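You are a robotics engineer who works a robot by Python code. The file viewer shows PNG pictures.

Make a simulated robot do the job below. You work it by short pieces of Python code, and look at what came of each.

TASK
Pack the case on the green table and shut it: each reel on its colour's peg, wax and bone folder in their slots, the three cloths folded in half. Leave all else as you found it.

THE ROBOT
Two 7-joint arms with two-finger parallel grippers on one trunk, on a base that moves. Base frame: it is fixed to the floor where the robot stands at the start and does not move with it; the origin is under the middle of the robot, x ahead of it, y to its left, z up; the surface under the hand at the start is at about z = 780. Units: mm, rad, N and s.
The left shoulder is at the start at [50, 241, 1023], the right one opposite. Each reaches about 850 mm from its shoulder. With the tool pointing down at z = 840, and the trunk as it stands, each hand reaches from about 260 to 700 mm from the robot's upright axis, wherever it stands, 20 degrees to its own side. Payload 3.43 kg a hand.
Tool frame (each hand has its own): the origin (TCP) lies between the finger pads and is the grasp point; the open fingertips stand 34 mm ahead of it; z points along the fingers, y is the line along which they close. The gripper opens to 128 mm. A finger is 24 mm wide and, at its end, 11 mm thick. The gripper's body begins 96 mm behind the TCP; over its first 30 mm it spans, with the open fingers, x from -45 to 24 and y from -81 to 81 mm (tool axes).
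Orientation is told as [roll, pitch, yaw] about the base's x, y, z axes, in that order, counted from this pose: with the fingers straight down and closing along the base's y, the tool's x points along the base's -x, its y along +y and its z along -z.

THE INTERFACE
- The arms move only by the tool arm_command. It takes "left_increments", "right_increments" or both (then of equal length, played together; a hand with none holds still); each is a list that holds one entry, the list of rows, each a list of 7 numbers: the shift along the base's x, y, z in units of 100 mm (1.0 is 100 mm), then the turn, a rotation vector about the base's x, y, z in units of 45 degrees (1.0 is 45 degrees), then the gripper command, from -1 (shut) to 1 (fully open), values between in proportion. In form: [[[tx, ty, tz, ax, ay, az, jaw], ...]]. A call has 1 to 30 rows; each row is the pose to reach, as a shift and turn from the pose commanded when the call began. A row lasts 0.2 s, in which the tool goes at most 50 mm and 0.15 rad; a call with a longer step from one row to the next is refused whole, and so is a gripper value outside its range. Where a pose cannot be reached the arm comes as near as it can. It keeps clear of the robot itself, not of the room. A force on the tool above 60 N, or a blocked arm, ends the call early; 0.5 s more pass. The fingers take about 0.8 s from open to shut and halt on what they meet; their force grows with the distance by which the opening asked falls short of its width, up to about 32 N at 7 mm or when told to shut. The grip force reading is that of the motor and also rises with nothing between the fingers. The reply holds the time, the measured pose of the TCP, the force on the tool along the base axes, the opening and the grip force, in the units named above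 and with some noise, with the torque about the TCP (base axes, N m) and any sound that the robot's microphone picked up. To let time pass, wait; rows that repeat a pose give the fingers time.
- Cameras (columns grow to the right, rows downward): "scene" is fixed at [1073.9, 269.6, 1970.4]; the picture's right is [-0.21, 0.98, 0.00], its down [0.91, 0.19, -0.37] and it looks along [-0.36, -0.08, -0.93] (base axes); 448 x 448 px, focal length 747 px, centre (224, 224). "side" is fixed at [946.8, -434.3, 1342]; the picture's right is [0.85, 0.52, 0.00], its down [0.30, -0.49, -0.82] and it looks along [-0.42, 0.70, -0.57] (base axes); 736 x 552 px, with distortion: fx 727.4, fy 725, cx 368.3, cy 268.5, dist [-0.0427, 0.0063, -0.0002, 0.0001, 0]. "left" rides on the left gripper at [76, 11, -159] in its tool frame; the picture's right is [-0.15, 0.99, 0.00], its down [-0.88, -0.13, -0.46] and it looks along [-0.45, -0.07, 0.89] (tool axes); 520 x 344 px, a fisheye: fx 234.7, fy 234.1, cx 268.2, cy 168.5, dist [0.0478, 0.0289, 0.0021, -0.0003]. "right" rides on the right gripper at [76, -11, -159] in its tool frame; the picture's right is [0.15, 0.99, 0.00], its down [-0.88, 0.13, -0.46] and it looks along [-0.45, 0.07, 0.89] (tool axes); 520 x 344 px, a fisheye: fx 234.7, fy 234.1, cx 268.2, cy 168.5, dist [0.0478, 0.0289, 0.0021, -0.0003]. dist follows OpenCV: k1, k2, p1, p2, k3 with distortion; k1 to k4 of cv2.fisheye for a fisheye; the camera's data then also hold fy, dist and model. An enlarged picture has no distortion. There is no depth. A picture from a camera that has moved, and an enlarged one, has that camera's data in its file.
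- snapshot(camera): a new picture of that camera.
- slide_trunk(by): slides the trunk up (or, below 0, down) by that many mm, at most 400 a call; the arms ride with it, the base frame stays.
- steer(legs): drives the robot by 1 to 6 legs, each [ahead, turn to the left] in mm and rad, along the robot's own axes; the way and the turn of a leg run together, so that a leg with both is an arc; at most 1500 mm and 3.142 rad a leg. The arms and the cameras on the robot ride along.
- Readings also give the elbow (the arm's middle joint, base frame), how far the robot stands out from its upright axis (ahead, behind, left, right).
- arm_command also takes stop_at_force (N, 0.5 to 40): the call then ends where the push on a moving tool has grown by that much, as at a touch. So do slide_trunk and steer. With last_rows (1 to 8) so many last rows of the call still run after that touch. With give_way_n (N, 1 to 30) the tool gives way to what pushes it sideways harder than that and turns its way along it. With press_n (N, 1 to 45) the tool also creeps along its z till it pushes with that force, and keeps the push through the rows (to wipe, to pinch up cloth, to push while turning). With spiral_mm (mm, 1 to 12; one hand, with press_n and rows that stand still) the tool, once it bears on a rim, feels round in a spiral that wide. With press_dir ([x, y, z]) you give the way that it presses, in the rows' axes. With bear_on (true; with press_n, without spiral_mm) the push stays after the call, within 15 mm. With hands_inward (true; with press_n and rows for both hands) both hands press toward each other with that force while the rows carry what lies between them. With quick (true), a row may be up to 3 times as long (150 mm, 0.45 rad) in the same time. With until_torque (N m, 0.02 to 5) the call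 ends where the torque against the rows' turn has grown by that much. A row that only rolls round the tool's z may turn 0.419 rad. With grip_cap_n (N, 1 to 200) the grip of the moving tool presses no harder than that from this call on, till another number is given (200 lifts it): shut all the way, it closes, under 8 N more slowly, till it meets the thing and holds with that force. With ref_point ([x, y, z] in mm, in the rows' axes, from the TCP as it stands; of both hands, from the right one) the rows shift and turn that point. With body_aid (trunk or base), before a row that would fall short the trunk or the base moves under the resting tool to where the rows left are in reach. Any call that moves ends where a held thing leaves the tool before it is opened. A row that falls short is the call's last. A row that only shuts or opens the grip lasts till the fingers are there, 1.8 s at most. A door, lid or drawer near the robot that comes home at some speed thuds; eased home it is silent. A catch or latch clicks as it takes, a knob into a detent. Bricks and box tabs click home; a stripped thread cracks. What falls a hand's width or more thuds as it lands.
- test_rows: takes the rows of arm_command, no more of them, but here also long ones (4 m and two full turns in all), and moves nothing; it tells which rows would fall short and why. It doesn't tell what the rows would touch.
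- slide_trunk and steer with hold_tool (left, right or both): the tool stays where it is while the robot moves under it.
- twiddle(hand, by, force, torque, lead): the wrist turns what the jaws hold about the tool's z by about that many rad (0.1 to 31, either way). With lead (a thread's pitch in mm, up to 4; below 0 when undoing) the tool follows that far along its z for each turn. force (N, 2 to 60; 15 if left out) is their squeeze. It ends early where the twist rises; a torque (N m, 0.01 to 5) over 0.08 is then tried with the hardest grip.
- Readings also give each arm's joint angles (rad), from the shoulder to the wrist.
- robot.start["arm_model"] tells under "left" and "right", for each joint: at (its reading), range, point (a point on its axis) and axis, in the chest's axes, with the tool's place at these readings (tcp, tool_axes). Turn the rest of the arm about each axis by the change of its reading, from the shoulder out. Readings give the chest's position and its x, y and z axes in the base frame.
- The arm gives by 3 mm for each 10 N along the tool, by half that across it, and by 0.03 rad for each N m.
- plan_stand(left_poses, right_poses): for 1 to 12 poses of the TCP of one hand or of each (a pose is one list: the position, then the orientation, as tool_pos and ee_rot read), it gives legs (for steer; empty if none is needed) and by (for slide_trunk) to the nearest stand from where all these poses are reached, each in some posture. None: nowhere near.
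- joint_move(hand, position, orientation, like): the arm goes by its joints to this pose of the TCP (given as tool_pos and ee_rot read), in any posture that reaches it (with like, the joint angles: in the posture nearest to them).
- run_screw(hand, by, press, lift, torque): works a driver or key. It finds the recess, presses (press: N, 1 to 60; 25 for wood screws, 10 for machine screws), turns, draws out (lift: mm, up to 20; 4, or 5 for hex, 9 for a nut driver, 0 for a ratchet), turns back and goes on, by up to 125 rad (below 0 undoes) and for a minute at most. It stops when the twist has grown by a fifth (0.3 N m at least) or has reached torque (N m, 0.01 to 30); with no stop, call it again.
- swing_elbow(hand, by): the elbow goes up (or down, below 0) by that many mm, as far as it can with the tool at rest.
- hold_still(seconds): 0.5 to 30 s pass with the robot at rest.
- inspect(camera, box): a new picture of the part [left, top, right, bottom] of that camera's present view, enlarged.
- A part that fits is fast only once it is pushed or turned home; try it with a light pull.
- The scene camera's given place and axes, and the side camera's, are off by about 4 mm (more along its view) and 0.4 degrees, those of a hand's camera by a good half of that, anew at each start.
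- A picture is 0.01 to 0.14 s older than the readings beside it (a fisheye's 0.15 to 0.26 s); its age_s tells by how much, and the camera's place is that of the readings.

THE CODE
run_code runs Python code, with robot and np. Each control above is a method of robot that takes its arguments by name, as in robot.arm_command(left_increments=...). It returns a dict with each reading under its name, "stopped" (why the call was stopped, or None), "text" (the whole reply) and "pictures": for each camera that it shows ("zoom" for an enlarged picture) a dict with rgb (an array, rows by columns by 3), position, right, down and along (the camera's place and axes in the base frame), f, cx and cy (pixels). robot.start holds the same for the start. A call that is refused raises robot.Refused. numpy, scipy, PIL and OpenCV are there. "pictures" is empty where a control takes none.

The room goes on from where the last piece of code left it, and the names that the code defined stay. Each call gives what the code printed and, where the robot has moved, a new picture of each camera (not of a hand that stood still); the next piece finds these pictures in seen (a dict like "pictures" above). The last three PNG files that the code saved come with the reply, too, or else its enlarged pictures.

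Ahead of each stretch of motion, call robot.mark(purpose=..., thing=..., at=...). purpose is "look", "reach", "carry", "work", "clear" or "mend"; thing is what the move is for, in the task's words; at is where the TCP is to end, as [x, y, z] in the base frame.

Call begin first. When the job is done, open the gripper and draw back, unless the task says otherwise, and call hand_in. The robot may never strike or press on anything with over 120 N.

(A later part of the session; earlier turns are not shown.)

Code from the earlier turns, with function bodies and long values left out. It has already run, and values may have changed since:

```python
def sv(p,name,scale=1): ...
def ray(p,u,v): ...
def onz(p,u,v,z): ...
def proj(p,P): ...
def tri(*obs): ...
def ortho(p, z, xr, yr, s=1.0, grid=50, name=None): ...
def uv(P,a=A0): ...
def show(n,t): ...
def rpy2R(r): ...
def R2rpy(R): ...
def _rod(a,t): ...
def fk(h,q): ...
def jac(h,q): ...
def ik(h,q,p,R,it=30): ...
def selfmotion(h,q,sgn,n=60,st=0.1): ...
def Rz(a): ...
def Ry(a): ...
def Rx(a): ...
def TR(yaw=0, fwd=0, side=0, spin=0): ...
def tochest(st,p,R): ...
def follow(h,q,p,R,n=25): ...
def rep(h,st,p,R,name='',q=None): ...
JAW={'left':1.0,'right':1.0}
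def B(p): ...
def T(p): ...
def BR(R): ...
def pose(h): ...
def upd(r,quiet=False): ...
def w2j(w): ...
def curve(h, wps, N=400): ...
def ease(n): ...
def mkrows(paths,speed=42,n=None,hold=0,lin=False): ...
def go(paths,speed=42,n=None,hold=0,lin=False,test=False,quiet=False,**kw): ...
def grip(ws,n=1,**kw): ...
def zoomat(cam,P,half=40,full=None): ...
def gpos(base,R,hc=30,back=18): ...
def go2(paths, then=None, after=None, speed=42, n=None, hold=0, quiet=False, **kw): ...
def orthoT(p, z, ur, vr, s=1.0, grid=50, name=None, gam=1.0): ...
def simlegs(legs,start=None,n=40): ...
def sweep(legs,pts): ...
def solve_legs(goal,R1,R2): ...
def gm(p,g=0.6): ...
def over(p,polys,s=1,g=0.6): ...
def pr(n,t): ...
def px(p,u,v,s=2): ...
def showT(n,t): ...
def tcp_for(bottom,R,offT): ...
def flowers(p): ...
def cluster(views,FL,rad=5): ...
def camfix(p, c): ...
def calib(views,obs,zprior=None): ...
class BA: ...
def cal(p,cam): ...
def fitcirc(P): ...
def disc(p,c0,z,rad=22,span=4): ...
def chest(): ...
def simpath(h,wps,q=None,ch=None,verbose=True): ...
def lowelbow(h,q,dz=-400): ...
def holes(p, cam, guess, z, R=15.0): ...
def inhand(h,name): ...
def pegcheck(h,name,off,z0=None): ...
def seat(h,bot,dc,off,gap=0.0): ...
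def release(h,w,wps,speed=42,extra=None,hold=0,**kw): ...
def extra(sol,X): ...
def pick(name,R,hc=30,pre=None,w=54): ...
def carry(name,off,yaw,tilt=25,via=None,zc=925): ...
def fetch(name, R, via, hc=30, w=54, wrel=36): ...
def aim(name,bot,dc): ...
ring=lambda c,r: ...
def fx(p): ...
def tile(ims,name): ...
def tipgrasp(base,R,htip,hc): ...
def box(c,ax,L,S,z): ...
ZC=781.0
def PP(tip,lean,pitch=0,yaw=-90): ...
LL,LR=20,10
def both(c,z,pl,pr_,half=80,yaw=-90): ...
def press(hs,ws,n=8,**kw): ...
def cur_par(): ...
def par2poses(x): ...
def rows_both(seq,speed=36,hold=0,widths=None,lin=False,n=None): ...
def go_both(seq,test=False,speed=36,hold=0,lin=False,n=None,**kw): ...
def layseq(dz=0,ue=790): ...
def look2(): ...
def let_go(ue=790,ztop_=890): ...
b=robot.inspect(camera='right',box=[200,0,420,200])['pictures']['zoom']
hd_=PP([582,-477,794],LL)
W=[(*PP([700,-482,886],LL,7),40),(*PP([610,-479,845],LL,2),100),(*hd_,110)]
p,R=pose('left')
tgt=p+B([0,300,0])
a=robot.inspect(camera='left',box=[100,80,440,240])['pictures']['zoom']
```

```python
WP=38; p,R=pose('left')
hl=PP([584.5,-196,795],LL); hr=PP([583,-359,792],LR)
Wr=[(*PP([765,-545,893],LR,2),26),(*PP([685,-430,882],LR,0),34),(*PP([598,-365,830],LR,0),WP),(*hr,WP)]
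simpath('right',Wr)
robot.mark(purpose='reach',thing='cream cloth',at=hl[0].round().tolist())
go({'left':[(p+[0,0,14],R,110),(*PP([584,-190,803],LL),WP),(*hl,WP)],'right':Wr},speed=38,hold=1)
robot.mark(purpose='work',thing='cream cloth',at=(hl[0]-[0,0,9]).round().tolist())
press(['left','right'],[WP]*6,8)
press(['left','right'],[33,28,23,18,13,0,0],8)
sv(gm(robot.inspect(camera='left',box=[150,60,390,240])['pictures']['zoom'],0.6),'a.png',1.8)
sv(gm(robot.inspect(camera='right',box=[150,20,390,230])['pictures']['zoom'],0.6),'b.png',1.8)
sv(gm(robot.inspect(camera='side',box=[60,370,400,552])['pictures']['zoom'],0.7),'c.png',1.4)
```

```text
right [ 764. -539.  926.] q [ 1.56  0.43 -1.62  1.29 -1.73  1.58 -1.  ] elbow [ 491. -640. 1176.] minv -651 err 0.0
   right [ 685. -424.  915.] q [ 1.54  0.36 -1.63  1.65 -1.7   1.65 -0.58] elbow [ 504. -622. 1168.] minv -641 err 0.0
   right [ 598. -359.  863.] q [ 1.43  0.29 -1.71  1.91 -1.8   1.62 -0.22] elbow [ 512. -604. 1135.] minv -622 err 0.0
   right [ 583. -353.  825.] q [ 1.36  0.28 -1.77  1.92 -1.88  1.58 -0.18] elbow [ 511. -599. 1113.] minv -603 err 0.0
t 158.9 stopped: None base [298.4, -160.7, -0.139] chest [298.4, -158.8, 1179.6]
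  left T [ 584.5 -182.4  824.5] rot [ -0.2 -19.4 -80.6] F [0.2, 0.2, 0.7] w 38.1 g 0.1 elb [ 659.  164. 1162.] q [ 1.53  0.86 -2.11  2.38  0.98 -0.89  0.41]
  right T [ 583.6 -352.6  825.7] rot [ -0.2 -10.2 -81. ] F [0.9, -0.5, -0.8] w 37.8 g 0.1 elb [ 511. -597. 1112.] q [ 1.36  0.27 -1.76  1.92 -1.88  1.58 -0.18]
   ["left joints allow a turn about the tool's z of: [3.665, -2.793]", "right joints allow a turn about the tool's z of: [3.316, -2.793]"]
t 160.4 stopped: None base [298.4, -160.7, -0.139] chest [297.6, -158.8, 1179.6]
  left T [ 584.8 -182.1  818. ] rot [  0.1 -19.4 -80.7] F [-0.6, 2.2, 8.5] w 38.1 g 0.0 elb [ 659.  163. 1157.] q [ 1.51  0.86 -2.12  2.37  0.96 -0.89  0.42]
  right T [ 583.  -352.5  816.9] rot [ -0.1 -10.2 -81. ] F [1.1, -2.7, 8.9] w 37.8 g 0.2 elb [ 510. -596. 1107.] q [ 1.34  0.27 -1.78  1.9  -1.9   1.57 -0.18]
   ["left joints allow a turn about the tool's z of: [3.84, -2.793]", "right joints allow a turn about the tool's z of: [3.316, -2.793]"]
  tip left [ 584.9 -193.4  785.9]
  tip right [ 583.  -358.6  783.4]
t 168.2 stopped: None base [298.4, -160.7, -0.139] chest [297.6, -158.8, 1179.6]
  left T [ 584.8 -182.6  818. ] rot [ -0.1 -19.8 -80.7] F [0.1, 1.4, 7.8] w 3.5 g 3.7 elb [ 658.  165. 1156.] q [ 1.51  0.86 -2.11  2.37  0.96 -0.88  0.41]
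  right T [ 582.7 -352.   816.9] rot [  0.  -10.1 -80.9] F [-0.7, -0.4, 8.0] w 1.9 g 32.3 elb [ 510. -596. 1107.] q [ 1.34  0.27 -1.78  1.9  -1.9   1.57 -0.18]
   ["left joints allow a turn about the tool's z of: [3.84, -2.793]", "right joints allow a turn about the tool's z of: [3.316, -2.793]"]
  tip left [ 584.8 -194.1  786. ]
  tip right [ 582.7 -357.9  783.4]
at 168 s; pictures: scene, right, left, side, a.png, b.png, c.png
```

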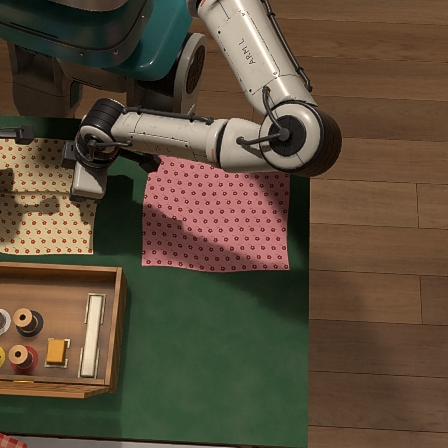

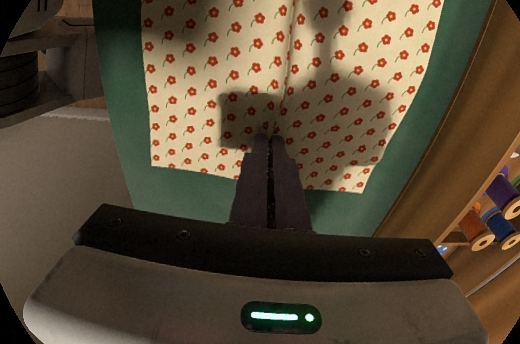

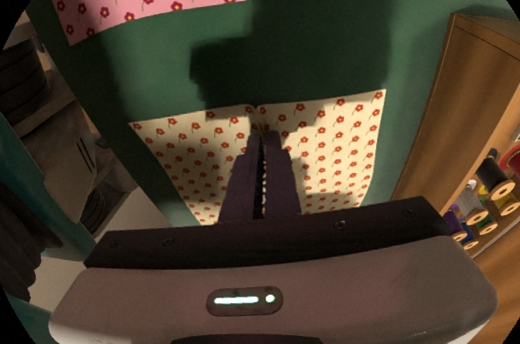

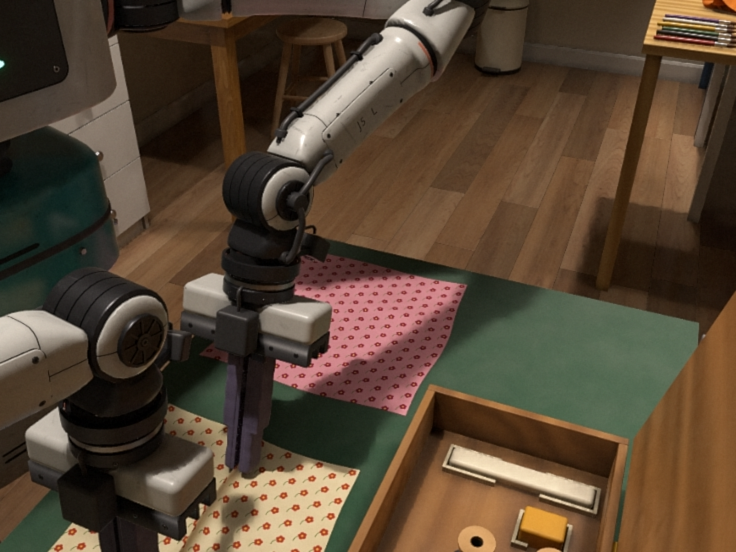

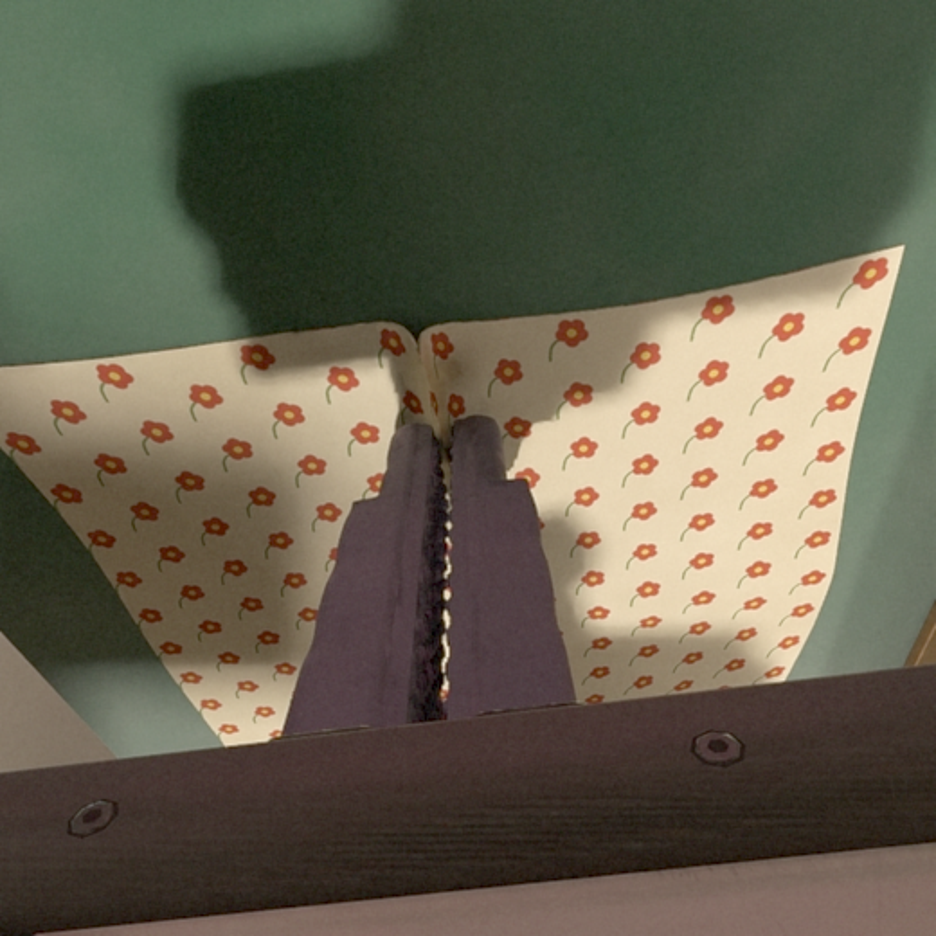

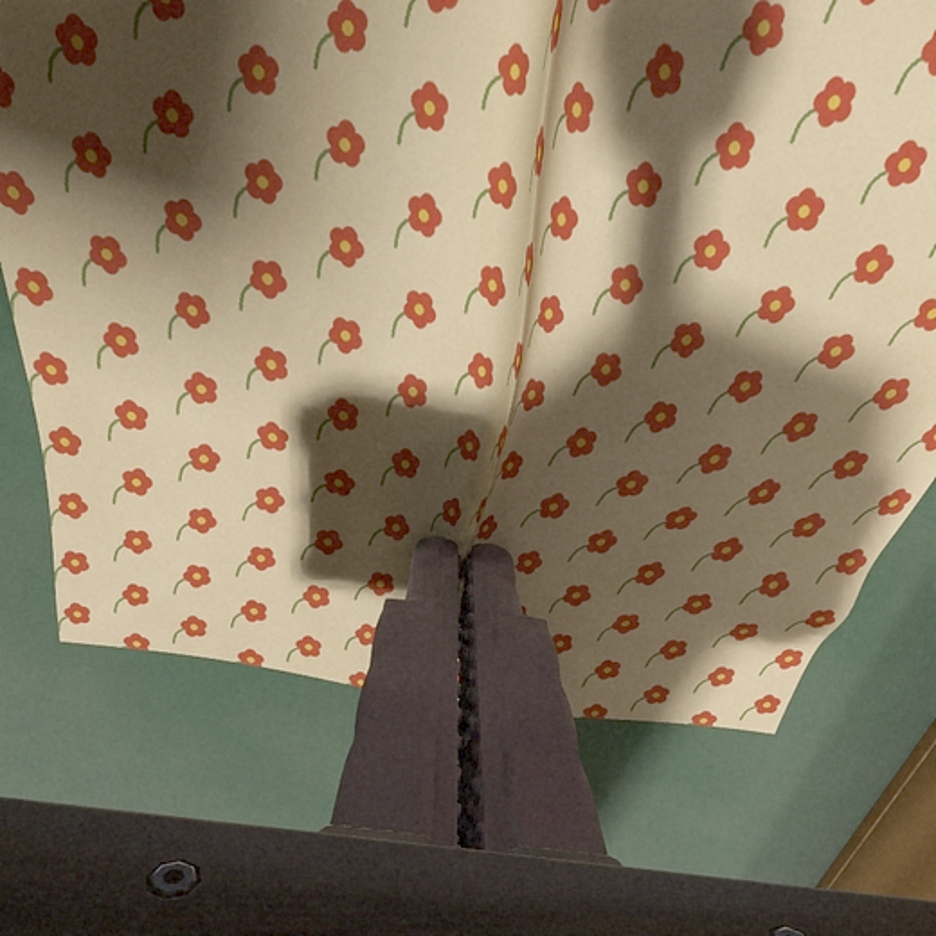

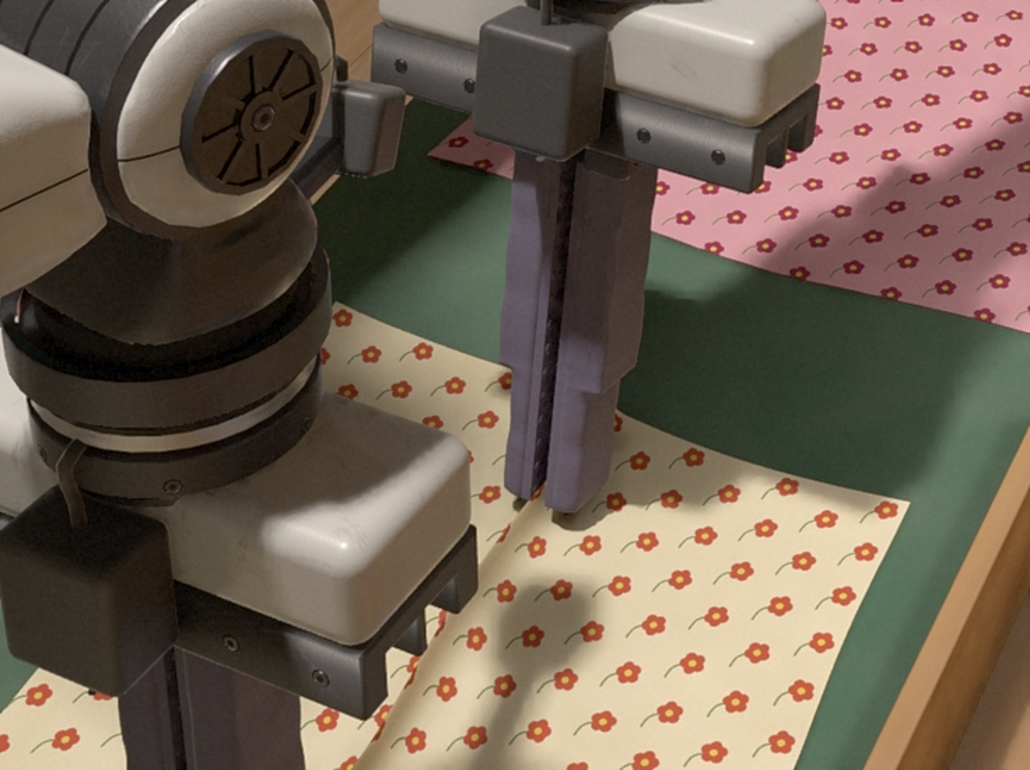

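```python
grip({'left':0,'right':0},n=3)
sv(gm(robot.inspect(camera='left',box=[215,90,305,170])['pictures']['zoom'],0.6),'a.png',1.6)
```

```text
t 168.9 stopped: None base [298.4, -160.7, -0.139] chest [297.6, -158.7, 1179.6]
  left T [ 584.8 -182.5  818. ] rot [ -0.1 -19.8 -80.7] F [0.3, 0.8, 7.0] w 3.5 g 3.5 elb [ 658.  165. 1156.] q [ 1.51  0.86 -2.11  2.37  0.96 -0.88  0.41]
  right T [ 582.7 -352.   816.9] rot [  0.  -10.1 -80.9] F [-0.8, -0.7, 8.7] w 1.9 g 31.7 elb [ 510. -596. 1107.] q [ 1.34  0.27 -1.78  1.9  -1.9   1.57 -0.18]
   ["left joints allow a turn about the tool's z of: [3.84, -2.793]", "right joints allow a turn about the tool's z of: [3.316, -2.793]"]
at 169 s; pictures: scene, side, a.png
```

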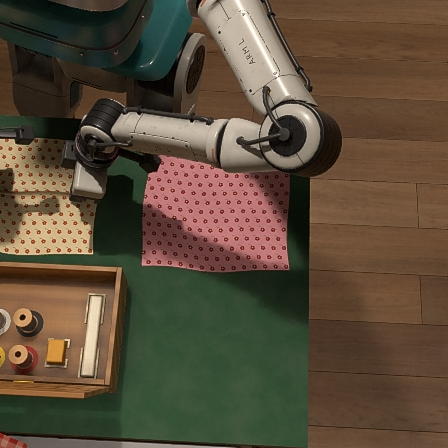

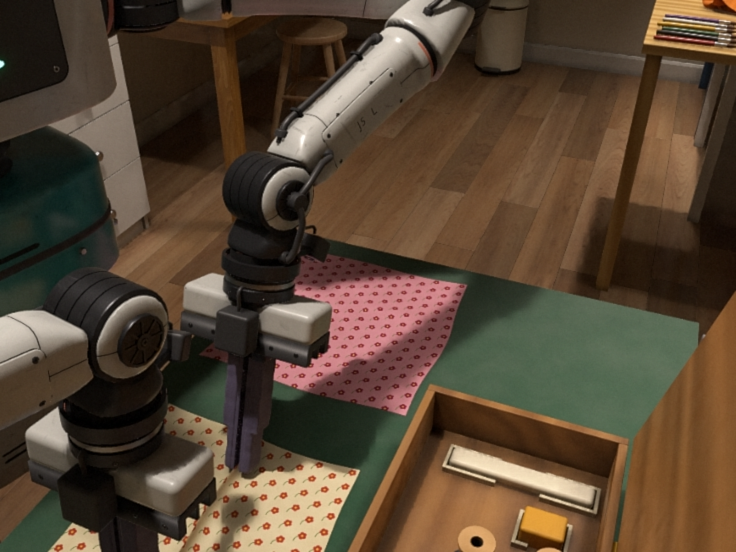

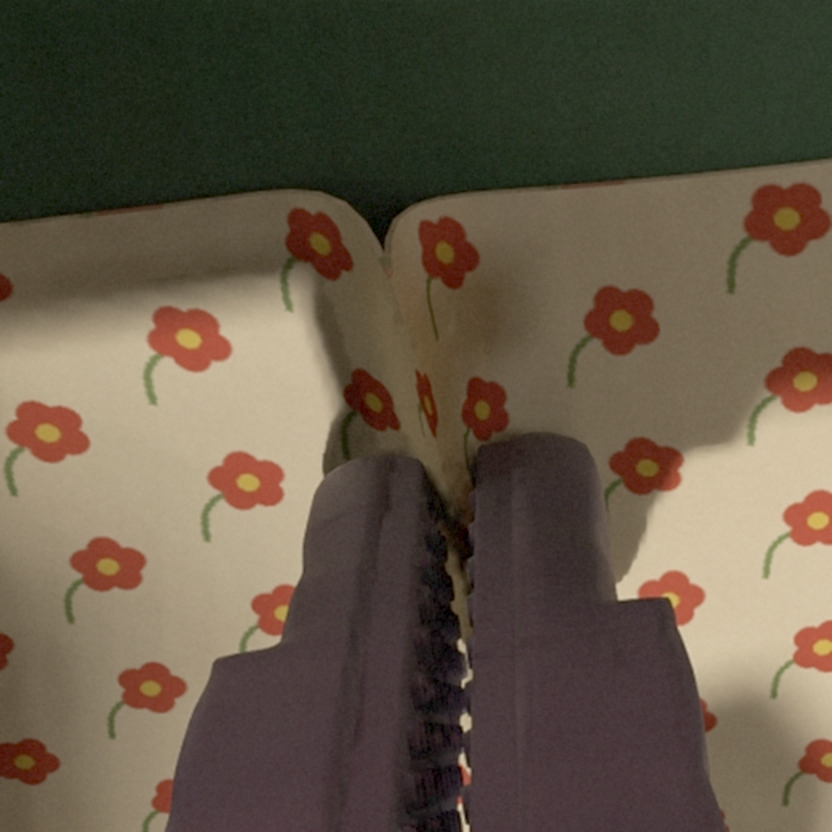

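```python
r=grip({'left':0},n=4,grip_cap_n=25); print(r['text'])
```

```text
t 169.8 stopped: None base [298.4, -160.6, -0.139] chest [297.6, -158.7, 1179.6]
  left T [ 584.6 -182.9  818. ] rot [  0.  -19.4 -80.7] F [-0.6, 1.8, 7.4] w 1.9 g 32.4 elb [ 660.  163. 1156.] q [ 1.51  0.86 -2.11  2.37  0.96 -0.89  0.41]
  right T [ 582.7 -352.   816.9] rot [  0.  -10.1 -80.9] F [-0.5, -0.6, 8.6] w 1.9 g 32.2 elb [ 510. -596. 1107.] q [ 1.34  0.27 -1.78  1.9  -1.9   1.57 -0.18]
   ["left joints allow a turn about the tool's z of: [3.84, -2.793]"]
time: 169.8
left_tool_pos: [606.0, -89.2, 818.0]
left_ee_rot: [0.0, -0.339, -1.408]
left_contact_force: [-0.6, 1.8, 7.4]
left_mean force: [-0.44, 1.63, 7.08]
left_moment: [-0.13, -0.14, 0.14]
left_gripper_width: 1.9
left_gripper_force: 32.4
left_joint angles: [1.51, 0.857, -2.11, 2.365, 0.96, -0.888, 0.414]
left_elbow: [626.0, 264.0, 1156.0]
right_tool_pos: [630.6, -256.5, 816.9]
right_ee_rot: [0.0, -0.176, -1.412]
right_contact_force: [-0.5, -0.6, 8.6]
right_mean force: [-0.67, -0.53, 8.67]
right_moment: [-0.01, 0.47, 0.05]
right_gripper_width: 1.9
right_gripper_force: 32.2
right_joint angles: [1.342, 0.271, -1.778, 1.904, -1.902, 1.569, -0.183]
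right_elbow: [597.0, -509.0, 1107.0]
left joints allow a turn about the tool's z of: [3.84, -2.793]
trunk travel left (down, up): [-347.0, 54.0]
robot x, y, heading: [298.4, -160.6, -0.139]
stands out: [410.0, 280.0, 530.0, 360.0]
chest position: [297.6, -158.7, 1179.6]
chest axes: [[0.9902, -0.1399, 0.001], [0.1399, 0.9902, 0.0001], [-0.001, 0.0001, 1.0]]
at 170 s; pictures: scene, side
```

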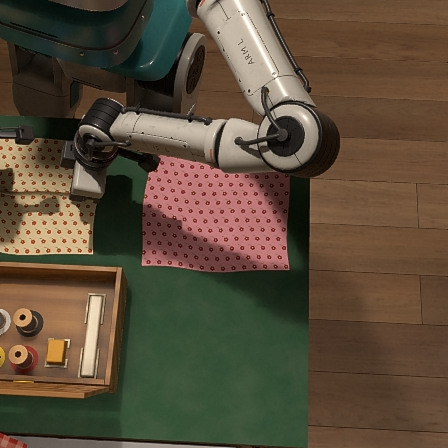

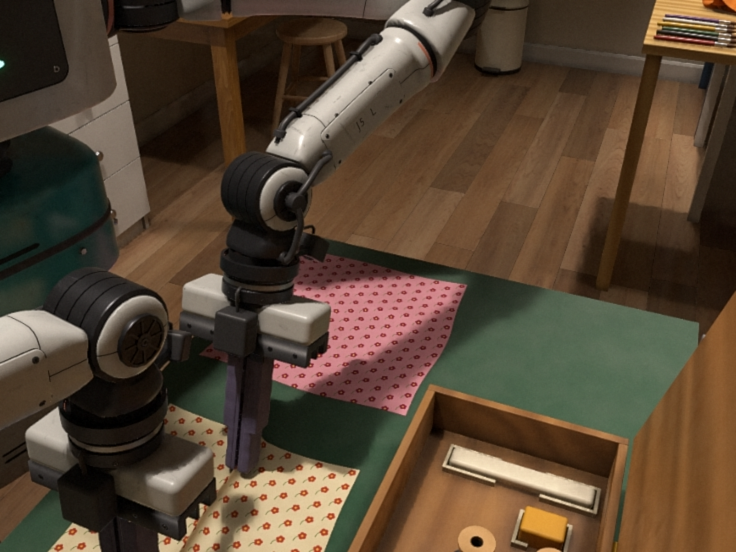

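```python
print(cur_par().round(1))
seq=[(585,-280,830,0,0,81.8,-90.5),(594,-295,888,1,0,81.3,-90.3),(626,-326,942,5,1,81.3,-90)]
robot.mark(purpose='work',thing='cream cloth (fold in half)',at=par2poses(seq[-1])[0][0].round().tolist())
go_both(seq,speed=26,hold=2,grip_cap_n=200)
za=robot.inspect(camera='left',box=[150,30,390,240])['pictures']['zoom']; zs_=robot.inspect(camera='side',box=[60,330,400,552])['pictures']['zoom']
sv(gm(za,0.6),'a.png',1.8); sv(gm(robot.inspect(camera='right',box=[150,10,390,230])['pictures']['zoom'],0.6),'b.png',1.8); sv(gm(zs_,0.7),'c.png',1.4)
```

```text
[ 583.7 -276.1  783.7    0.4    0.1   81.9  -90.7]
t 172.3 stopped: None base [298.4, -160.6, -0.139] chest [298.5, -158.7, 1175.5]
  left T [ 622.6 -232.7  973.1] rot [  5.2 -20.  -82.8] F [-0.1, 0.2, -0.9] w 1.9 g 31.6 elb [ 663.  138. 1248.] q [ 1.9   0.76 -1.84  2.35  1.52 -1.07  0.32]
  right T [ 625.9 -401.8  972.9] rot [  1.  -10.4 -81.5] F [-2.3, -0.2, -0.3] w 1.9 g 32.3 elb [ 496. -632. 1204.] q [ 1.67  0.4  -1.58  1.9  -1.56  1.73 -0.36]
   ["left joints allow a turn about the tool's z of: [3.316, -2.618]", "right joints allow a turn about the tool's z of: [3.316, -2.618]"]
  par [ 625.8 -326.1  939.4    4.8    0.8   81.8  -89.6]
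at 173 s; pictures: scene, right, left, side, a.png, b.png, c.png
```

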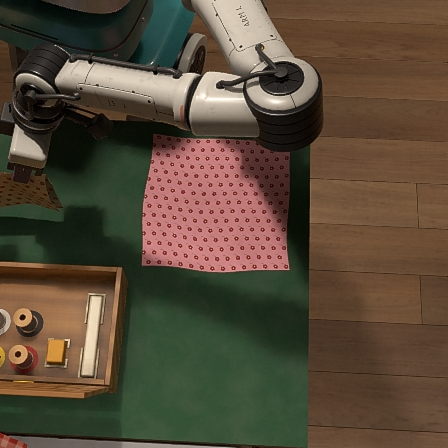

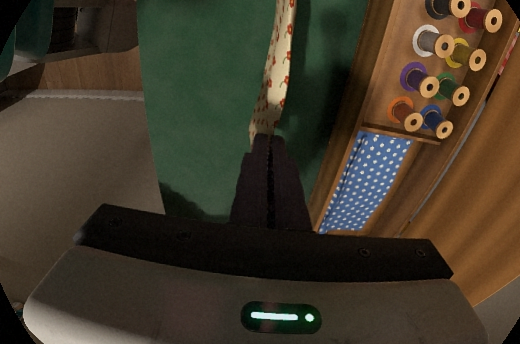

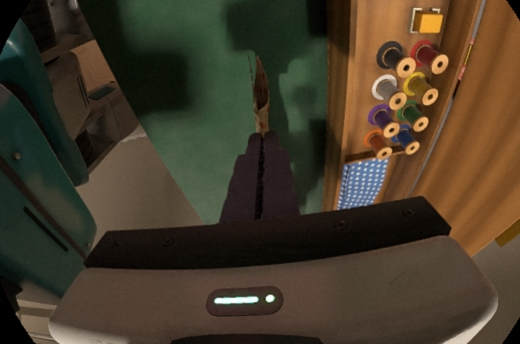

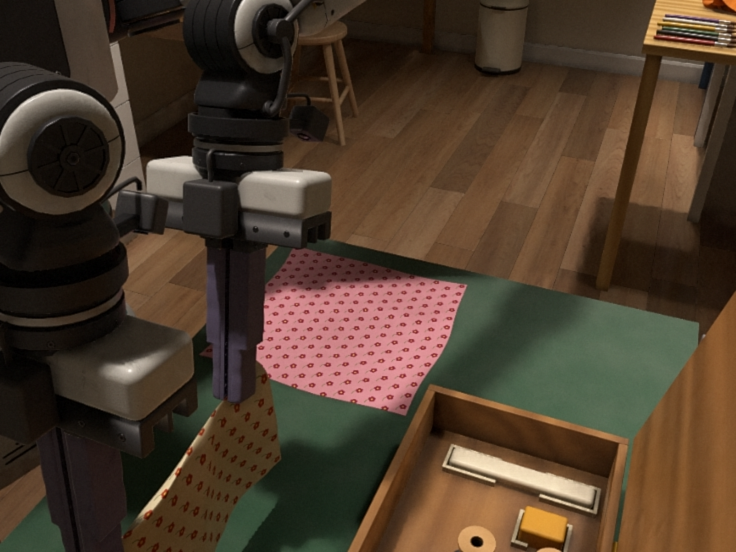

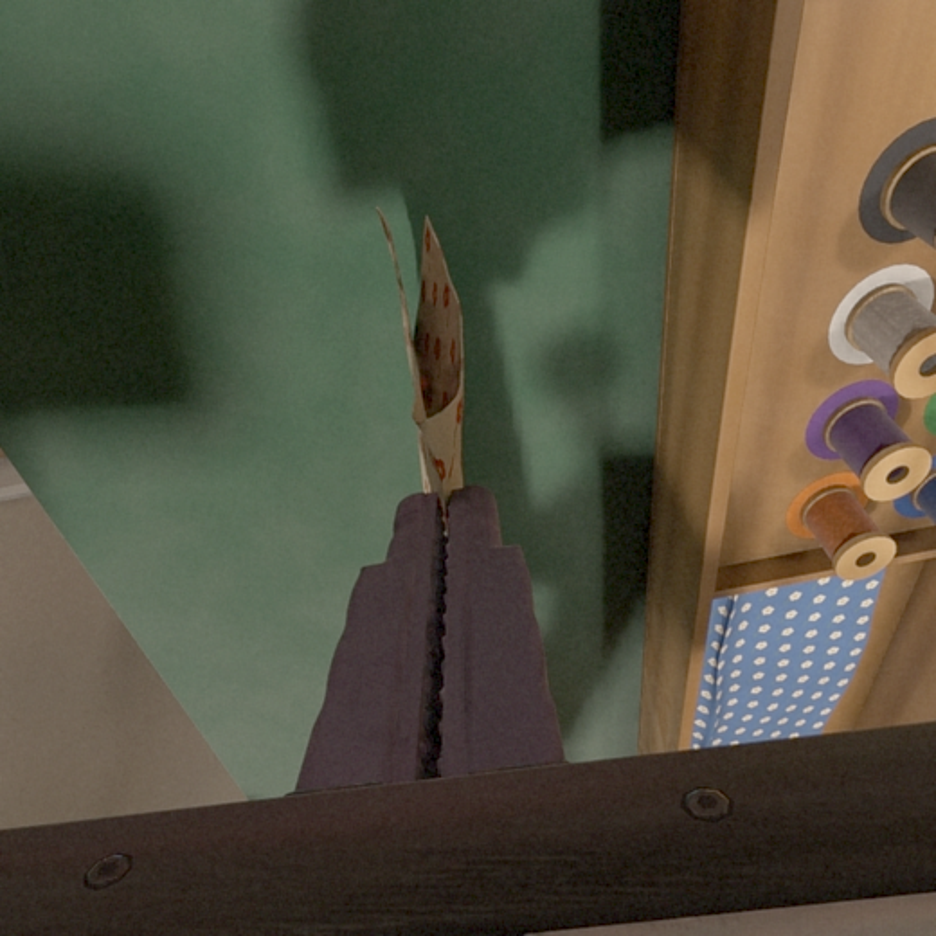

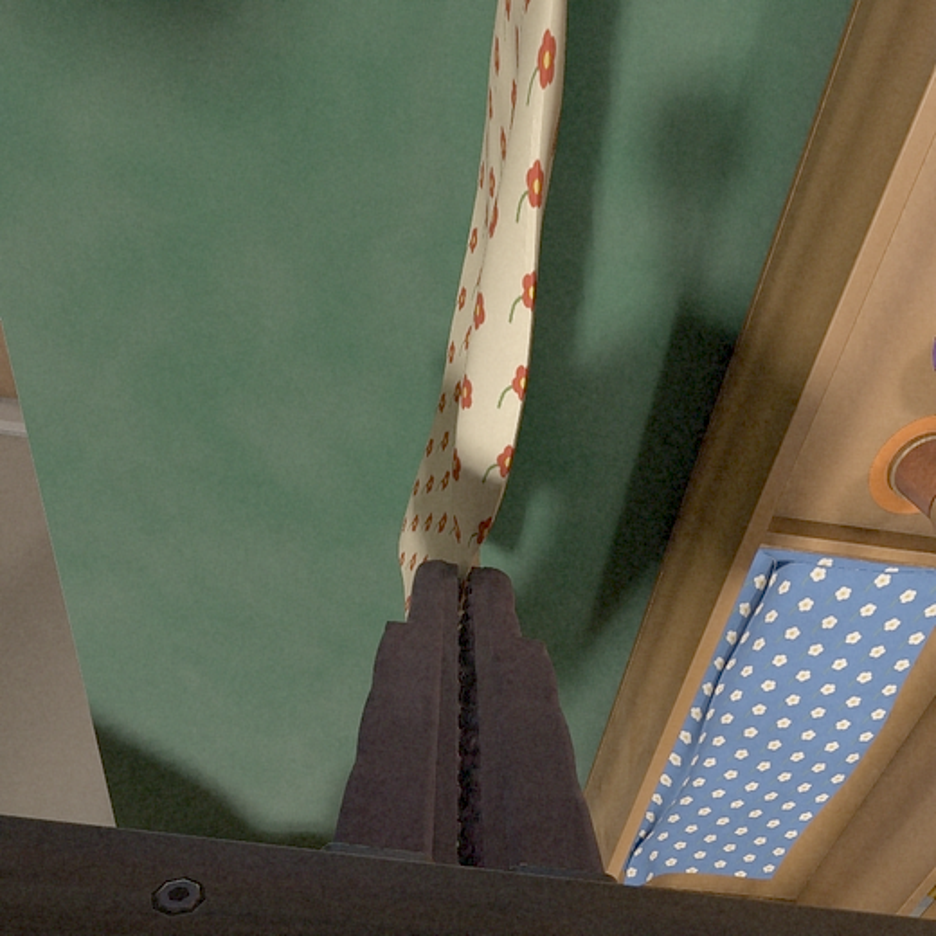

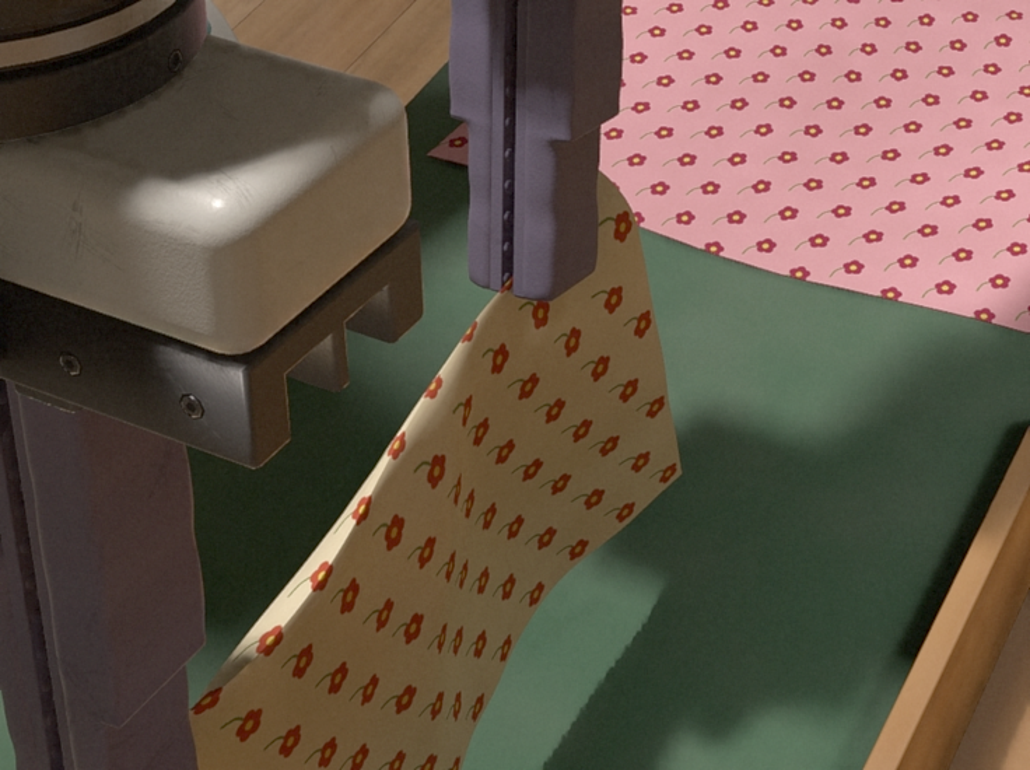

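```python
showT('far hem corner',tri(px(cal(za,'left'),426,216,1.8),px(zs_,681,473,1.4)))
H=81.3
seq=[(685,-374,985,13,3,H,-90),(780,-470,998,24,6,H,-90),(850,-555,992,31,14,H,-90),(882,-575,955,34,21,H,-90),(904,-575,914,36,26,H,-90)]
robot.mark(purpose='carry',thing='cream cloth',at=par2poses((785,-575,806,5,2,H,-90))[0][0].round().tolist())
go_both(seq,speed=30,hold=2)
sv(gm(robot.inspect(camera='left',box=[150,20,390,240])['pictures']['zoom'],0.6),'a.png',1.8)
sv(gm(robot.inspect(camera='right',box=[130,0,410,240])['pictures']['zoom'],0.6),'b.png',1.8)
```

```text
far hem corner T [ 635.9 -204.   828.1] [3. 3.]
t 177.0 stopped: None base [298.4, -160.7, -0.139] chest [298.5, -158.7, 1176.1]
  left T [ 885.6 -482.1  940.9] rot [ 37.5 -15.9 -93.1] F [0.2, -0.6, -0.8] w 1.9 g 31.5 elb [ 667. -124. 1195.] q [ 1.66 -0.1  -1.95  0.99  1.23 -0.86 -0.05]
  right T [ 889.7 -651.2  943.8] rot [ 26.2  -8.8 -85.3] F [-0.7, -3.2, 0.5] w 1.9 g 31.9 elb [ 490. -642. 1164.] q [ 1.53  0.44 -1.57  0.91 -1.86  1.13 -1.3 ]
   ["left joints allow a turn about the tool's z of: [2.967, -3.491]", "right joints allow a turn about the tool's z of: [4.363, -1.745]"]
  par [ 904.3 -575.3  913.3   35.8   25.9   81.7  -90. ]
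at 177 s; pictures: scene, right, left, side, a.png, b.png
```

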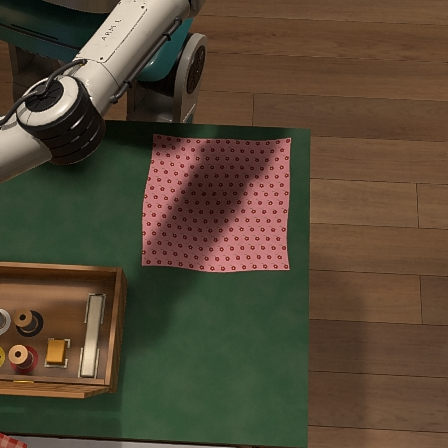

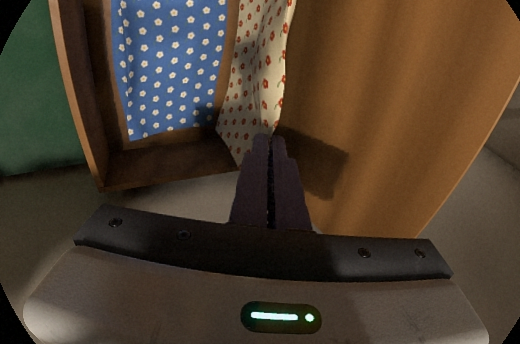

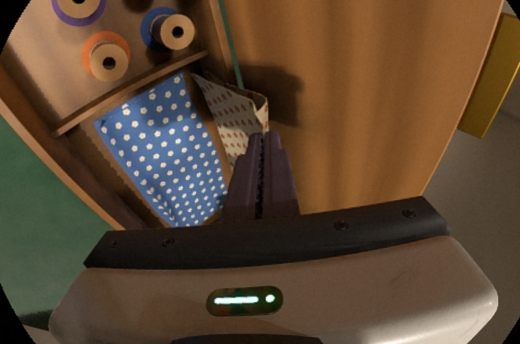

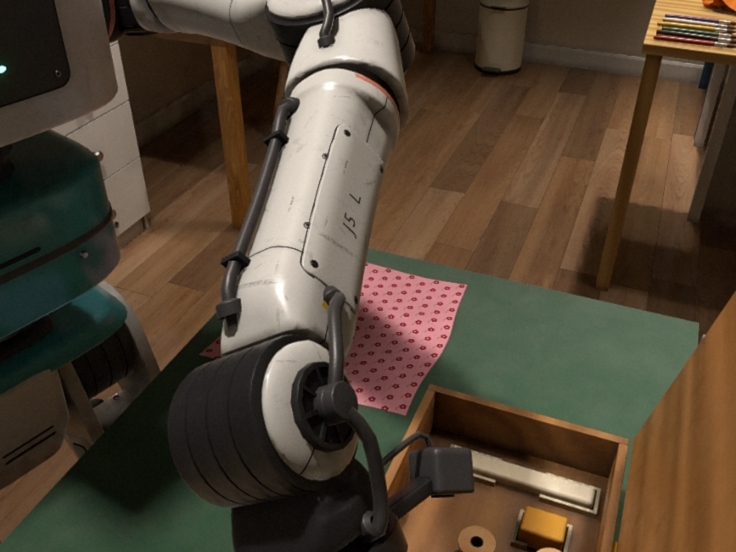

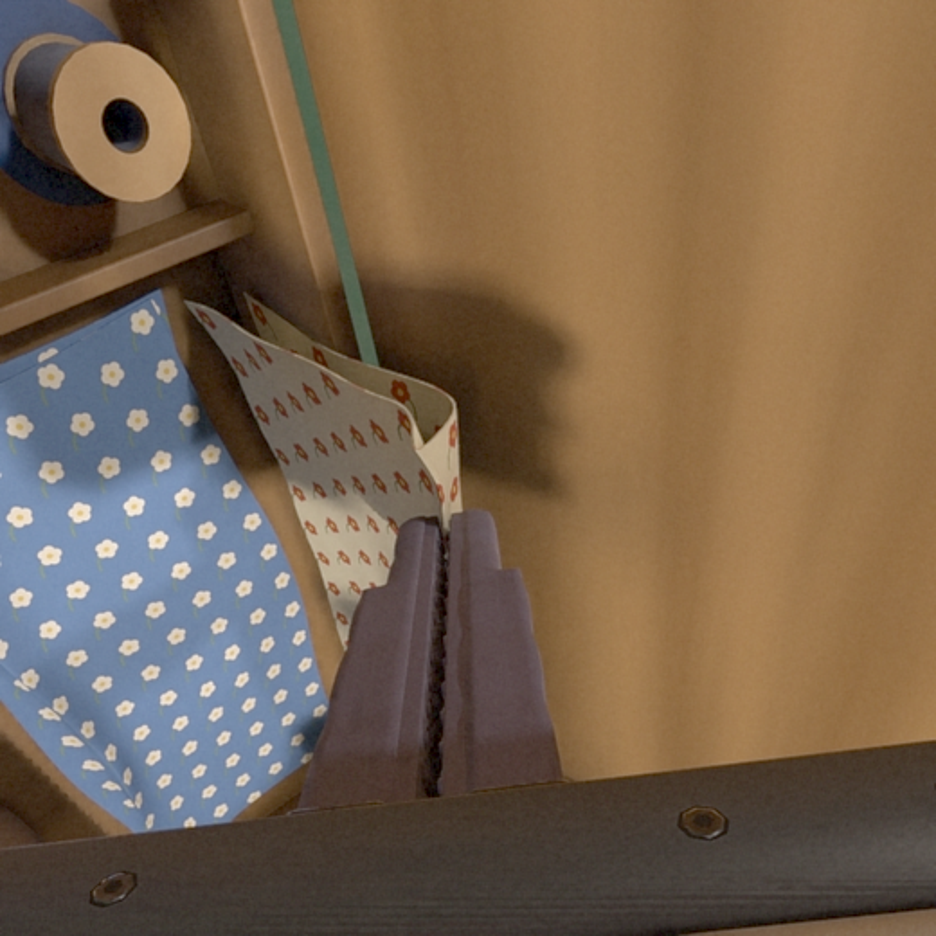

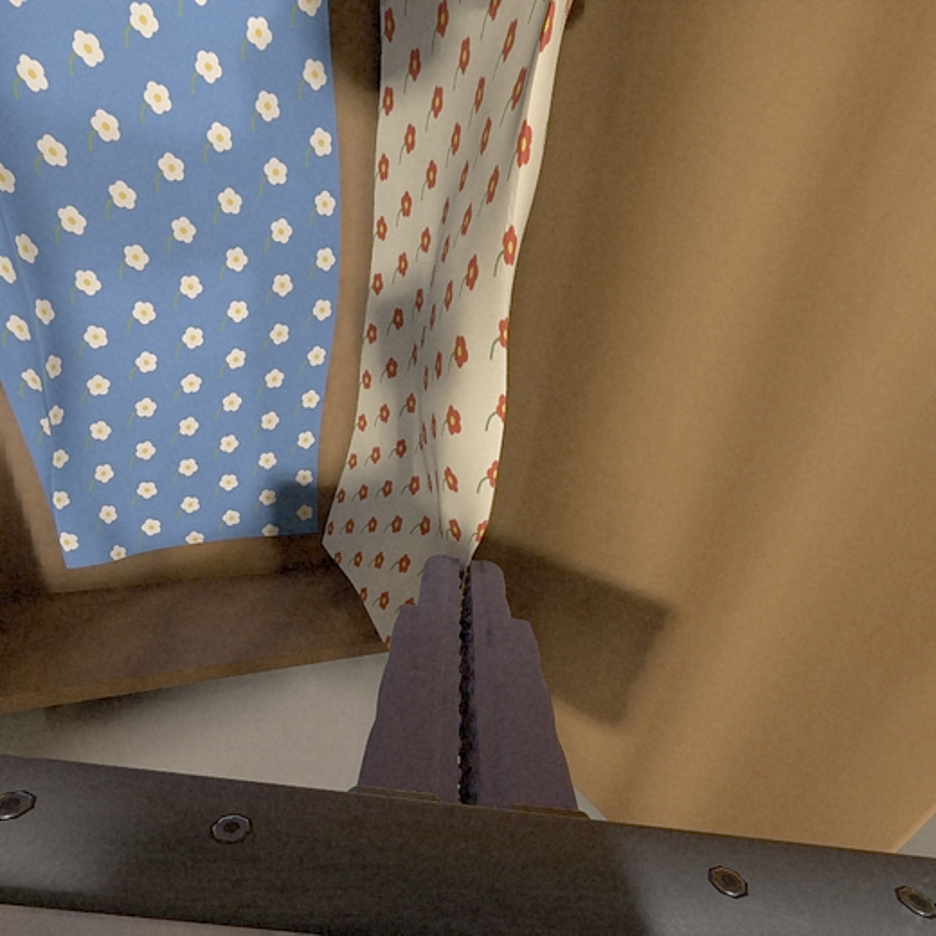

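```python
def layseq2(H,dz=0): return [(888,-575,898+dz,34,23,H,-90),(860,-575,883+dz,28,17,H,-90),(825,-575,857+dz,19,10,H,-90),(798,-575,829+dz,10,4,H,-90),(786,-575,806+dz,6,2,H,-90)]
go_both(layseq2(H),test=True,speed=15)
robot.mark(purpose='work',thing='cream cloth (lay folded in the case)',at=par2poses(layseq2(H)[-1])[0][0].round().tolist())
go_both(layseq2(H),speed=15,hold=1)
look2();
```

```text
15 rows: every row is in reach
t 180.6 stopped: None base [298.4, -160.7, -0.139] chest [298.5, -158.8, 1174.2]
  left T [ 782.7 -481.9  839.6] rot [  6.5 -20.1 -83.1] F [0.7, 0.2, 0.4] w 1.9 g 32.3 elb [ 664. -123. 1130.] q [ 1.44 -0.1  -1.78  0.9   1.58 -0.96 -0.27]
  right T [ 784.4 -649.6  839.3] rot [  2.3 -10.1 -81.2] F [0.0, -1.7, -0.7] w 1.9 g 32.3 elb [ 483. -646. 1131.] q [ 1.42  0.46 -1.65  0.95 -1.78  1.37 -1.34]
   ["left joints allow a turn about the tool's z of: [2.618, -3.316]", "right joints allow a turn about the tool's z of: [4.363, -1.571]"]
  par [ 785.9 -574.6  805.9    6.2    2.3   81.   -90.1]
at 181 s; pictures: scene, right, left, side, a.png, b.png
```

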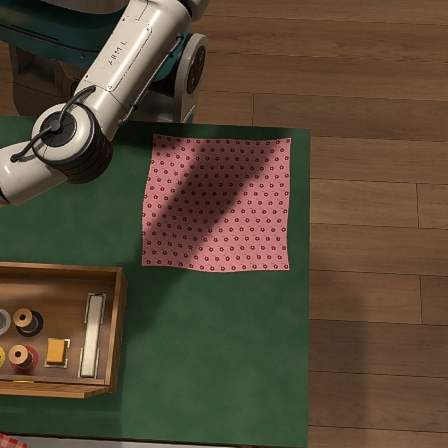

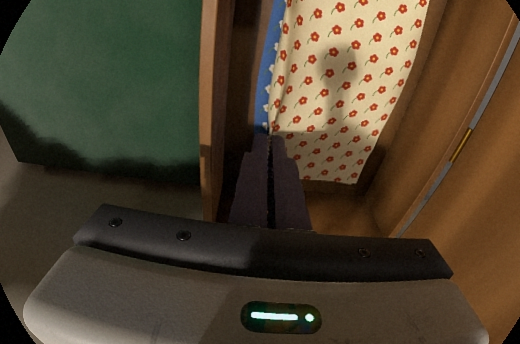

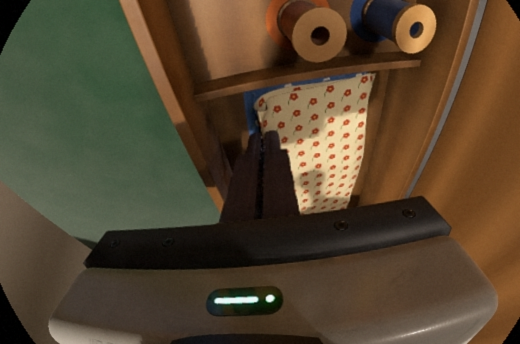

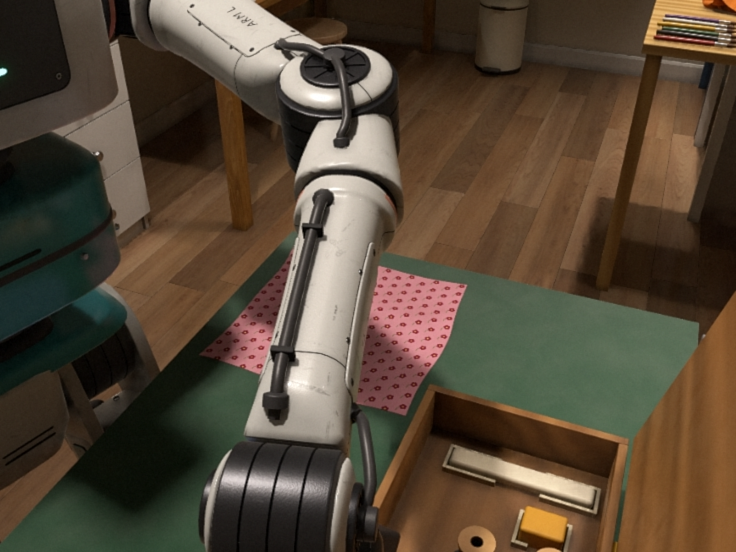

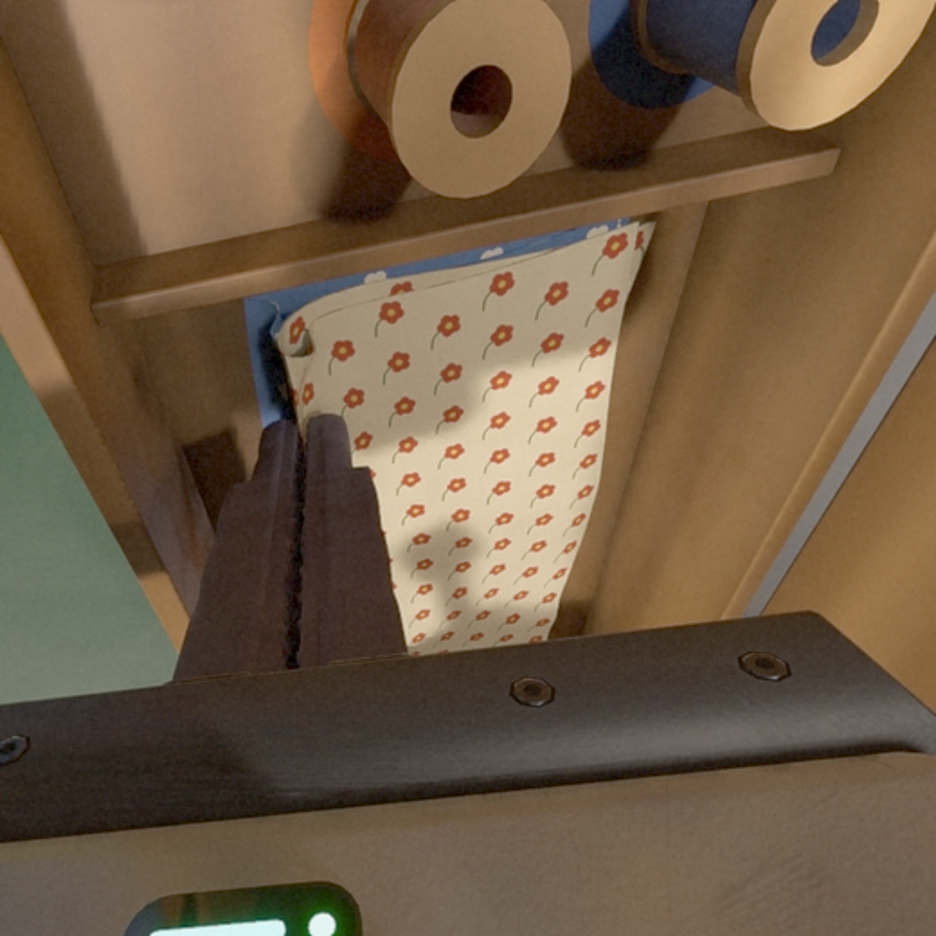

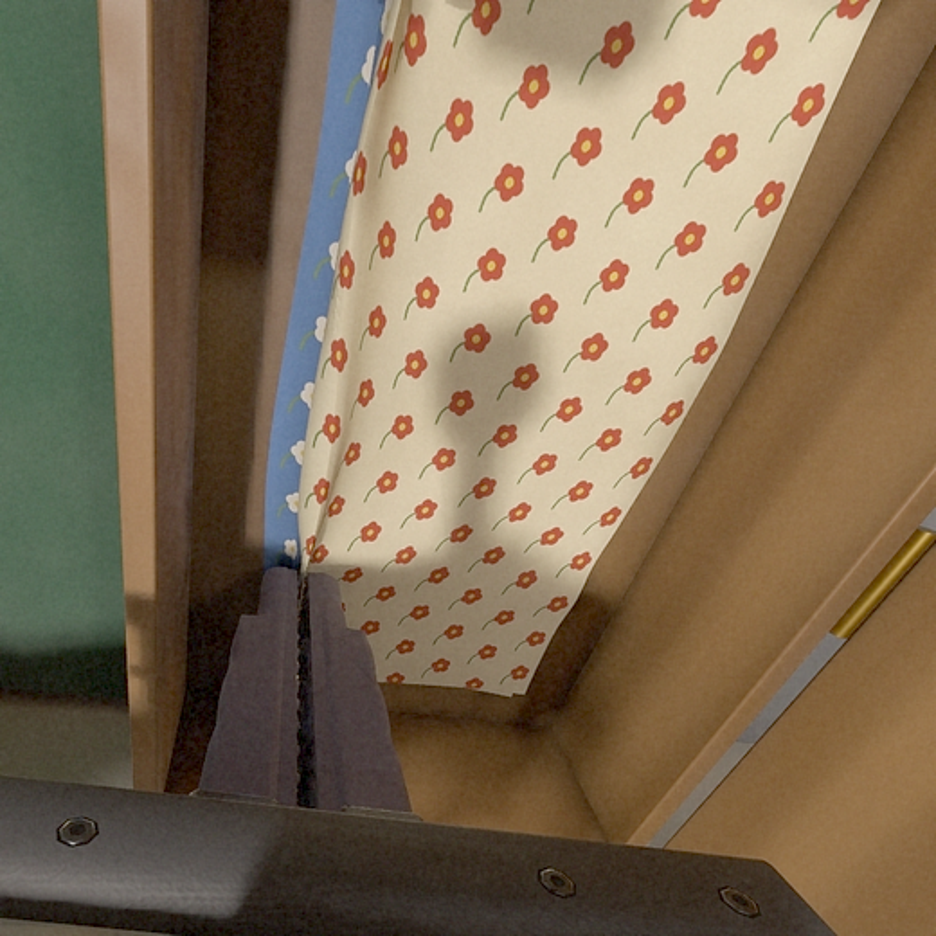

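```python
def let_go(H,ue=786,ztop_=890):
    JAW['left']=JAW['right']=w2j(18)
    rows=rows_both([(ue,-575,836,6,2,H,-90),(ue,-568,ztop_,8,2,H,-90)],speed=28,hold=1)
    for h in('left','right'): rows[h+'_increments'][0]=[[0,0,0,0,0,0,JAW[h]]]*2+rows[h+'_increments'][0]
    return upd(robot.arm_command(**rows))
robot.mark(purpose='clear',thing='cream cloth',at=par2poses((786,-568,890,8,2,H,-90))[0][0].round().tolist())
let_go(H)
a=robot.inspect(camera='left',box=[190,20,420,220])['pictures']['zoom']; b=robot.inspect(camera='right',box=[200,0,420,200])['pictures']['zoom']
sv(gm(a,0.6),'a.png',1.8); sv(gm(b,0.6),'b.png',1.8)
tile([orthoT(cal(a,'left'),794,(735,925),(-730,-420),2.4,25,gam=0.6),orthoT(cal(b,'right'),794,(735,925),(-730,-420),2.4,25,gam=0.6)],'c.png')
hd_=PP([608,-50,791],6)
W=[(*PP([745,-330,892],15,5),22),(*PP([675,-130,882],8,2),50),(*PP([620,-58,830],6),104),(*hd_,110)]
simpath('left',W+[PP([608,-50,783],6),PP([608,-210,783],6),PP([608,-380,783],6)]); go({'left':W},test=True)
```

```text
t 182.8 stopped: None base [298.4, -160.7, -0.139] chest [298.4, -158.7, 1176.1]
  left T [ 781.6 -475.4  924.8] rot [  8.1 -19.6 -83.6] F [0.8, 0.9, -0.9] w 17.9 g 0.0 elb [ 674. -108. 1182.] q [ 1.6  -0.04 -1.74  1.05  1.61 -1.08 -0.19]
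  right T [ 784.9 -643.4  923.8] rot [  1.9  -9.6 -81.5] F [-1.0, -4.0, -3.2] w 17.9 g 0.0 elb [ 481. -652. 1171.] q [ 1.56  0.48 -1.61  1.01 -1.73  1.53 -1.33]
   ["left joints allow a turn about the tool's z of: [2.793, -3.142]", "right joints allow a turn about the tool's z of: [4.363, -1.571]"]
   left [ 742. -321.  925.] q [ 1.69  0.43 -1.8   1.7   1.57 -1.12 -0.  ] elbow [ 697.   34. 1207.] minv -96 err 0.0
   left [ 674. -125.  916.] q [ 1.79  1.   -1.92  2.26  1.53 -1.23 -0.04] elbow [ 633.  200. 1209.] minv 46 err 0.0
   left [620. -54. 864.] q [ 1.71  1.26 -2.06  2.44  1.32 -1.2  -0.07] elbow [ 581.  256. 1182.] minv 205 err 0.0
   left [608. -46. 825.] q [ 1.6   1.26 -2.14  2.43  1.16 -1.12 -0.04] elbow [ 580.  257. 1169.] minv 257 err 0.0
   left [608. -46. 817.] q [ 1.58  1.25 -2.15  2.41  1.14 -1.1  -0.03] elbow [ 583.  255. 1167.] minv 255 err 0.0
   left [ 608. -206.  817.] q [ 1.51  0.61 -1.97  2.18  1.23 -1.15  0.37] elbow [ 688.   90. 1151.] minv 90 err 0.0
   left [ 608. -376.  817.] q [ 1.45  0.08 -1.84  1.65  1.38 -1.21  0.35] elbow [ 684.  -72. 1132.] minv -72 err 0.0
15 rows: every row is in reach
at 183 s; pictures: scene, right, left, side, a.png, b.png, c.png
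```

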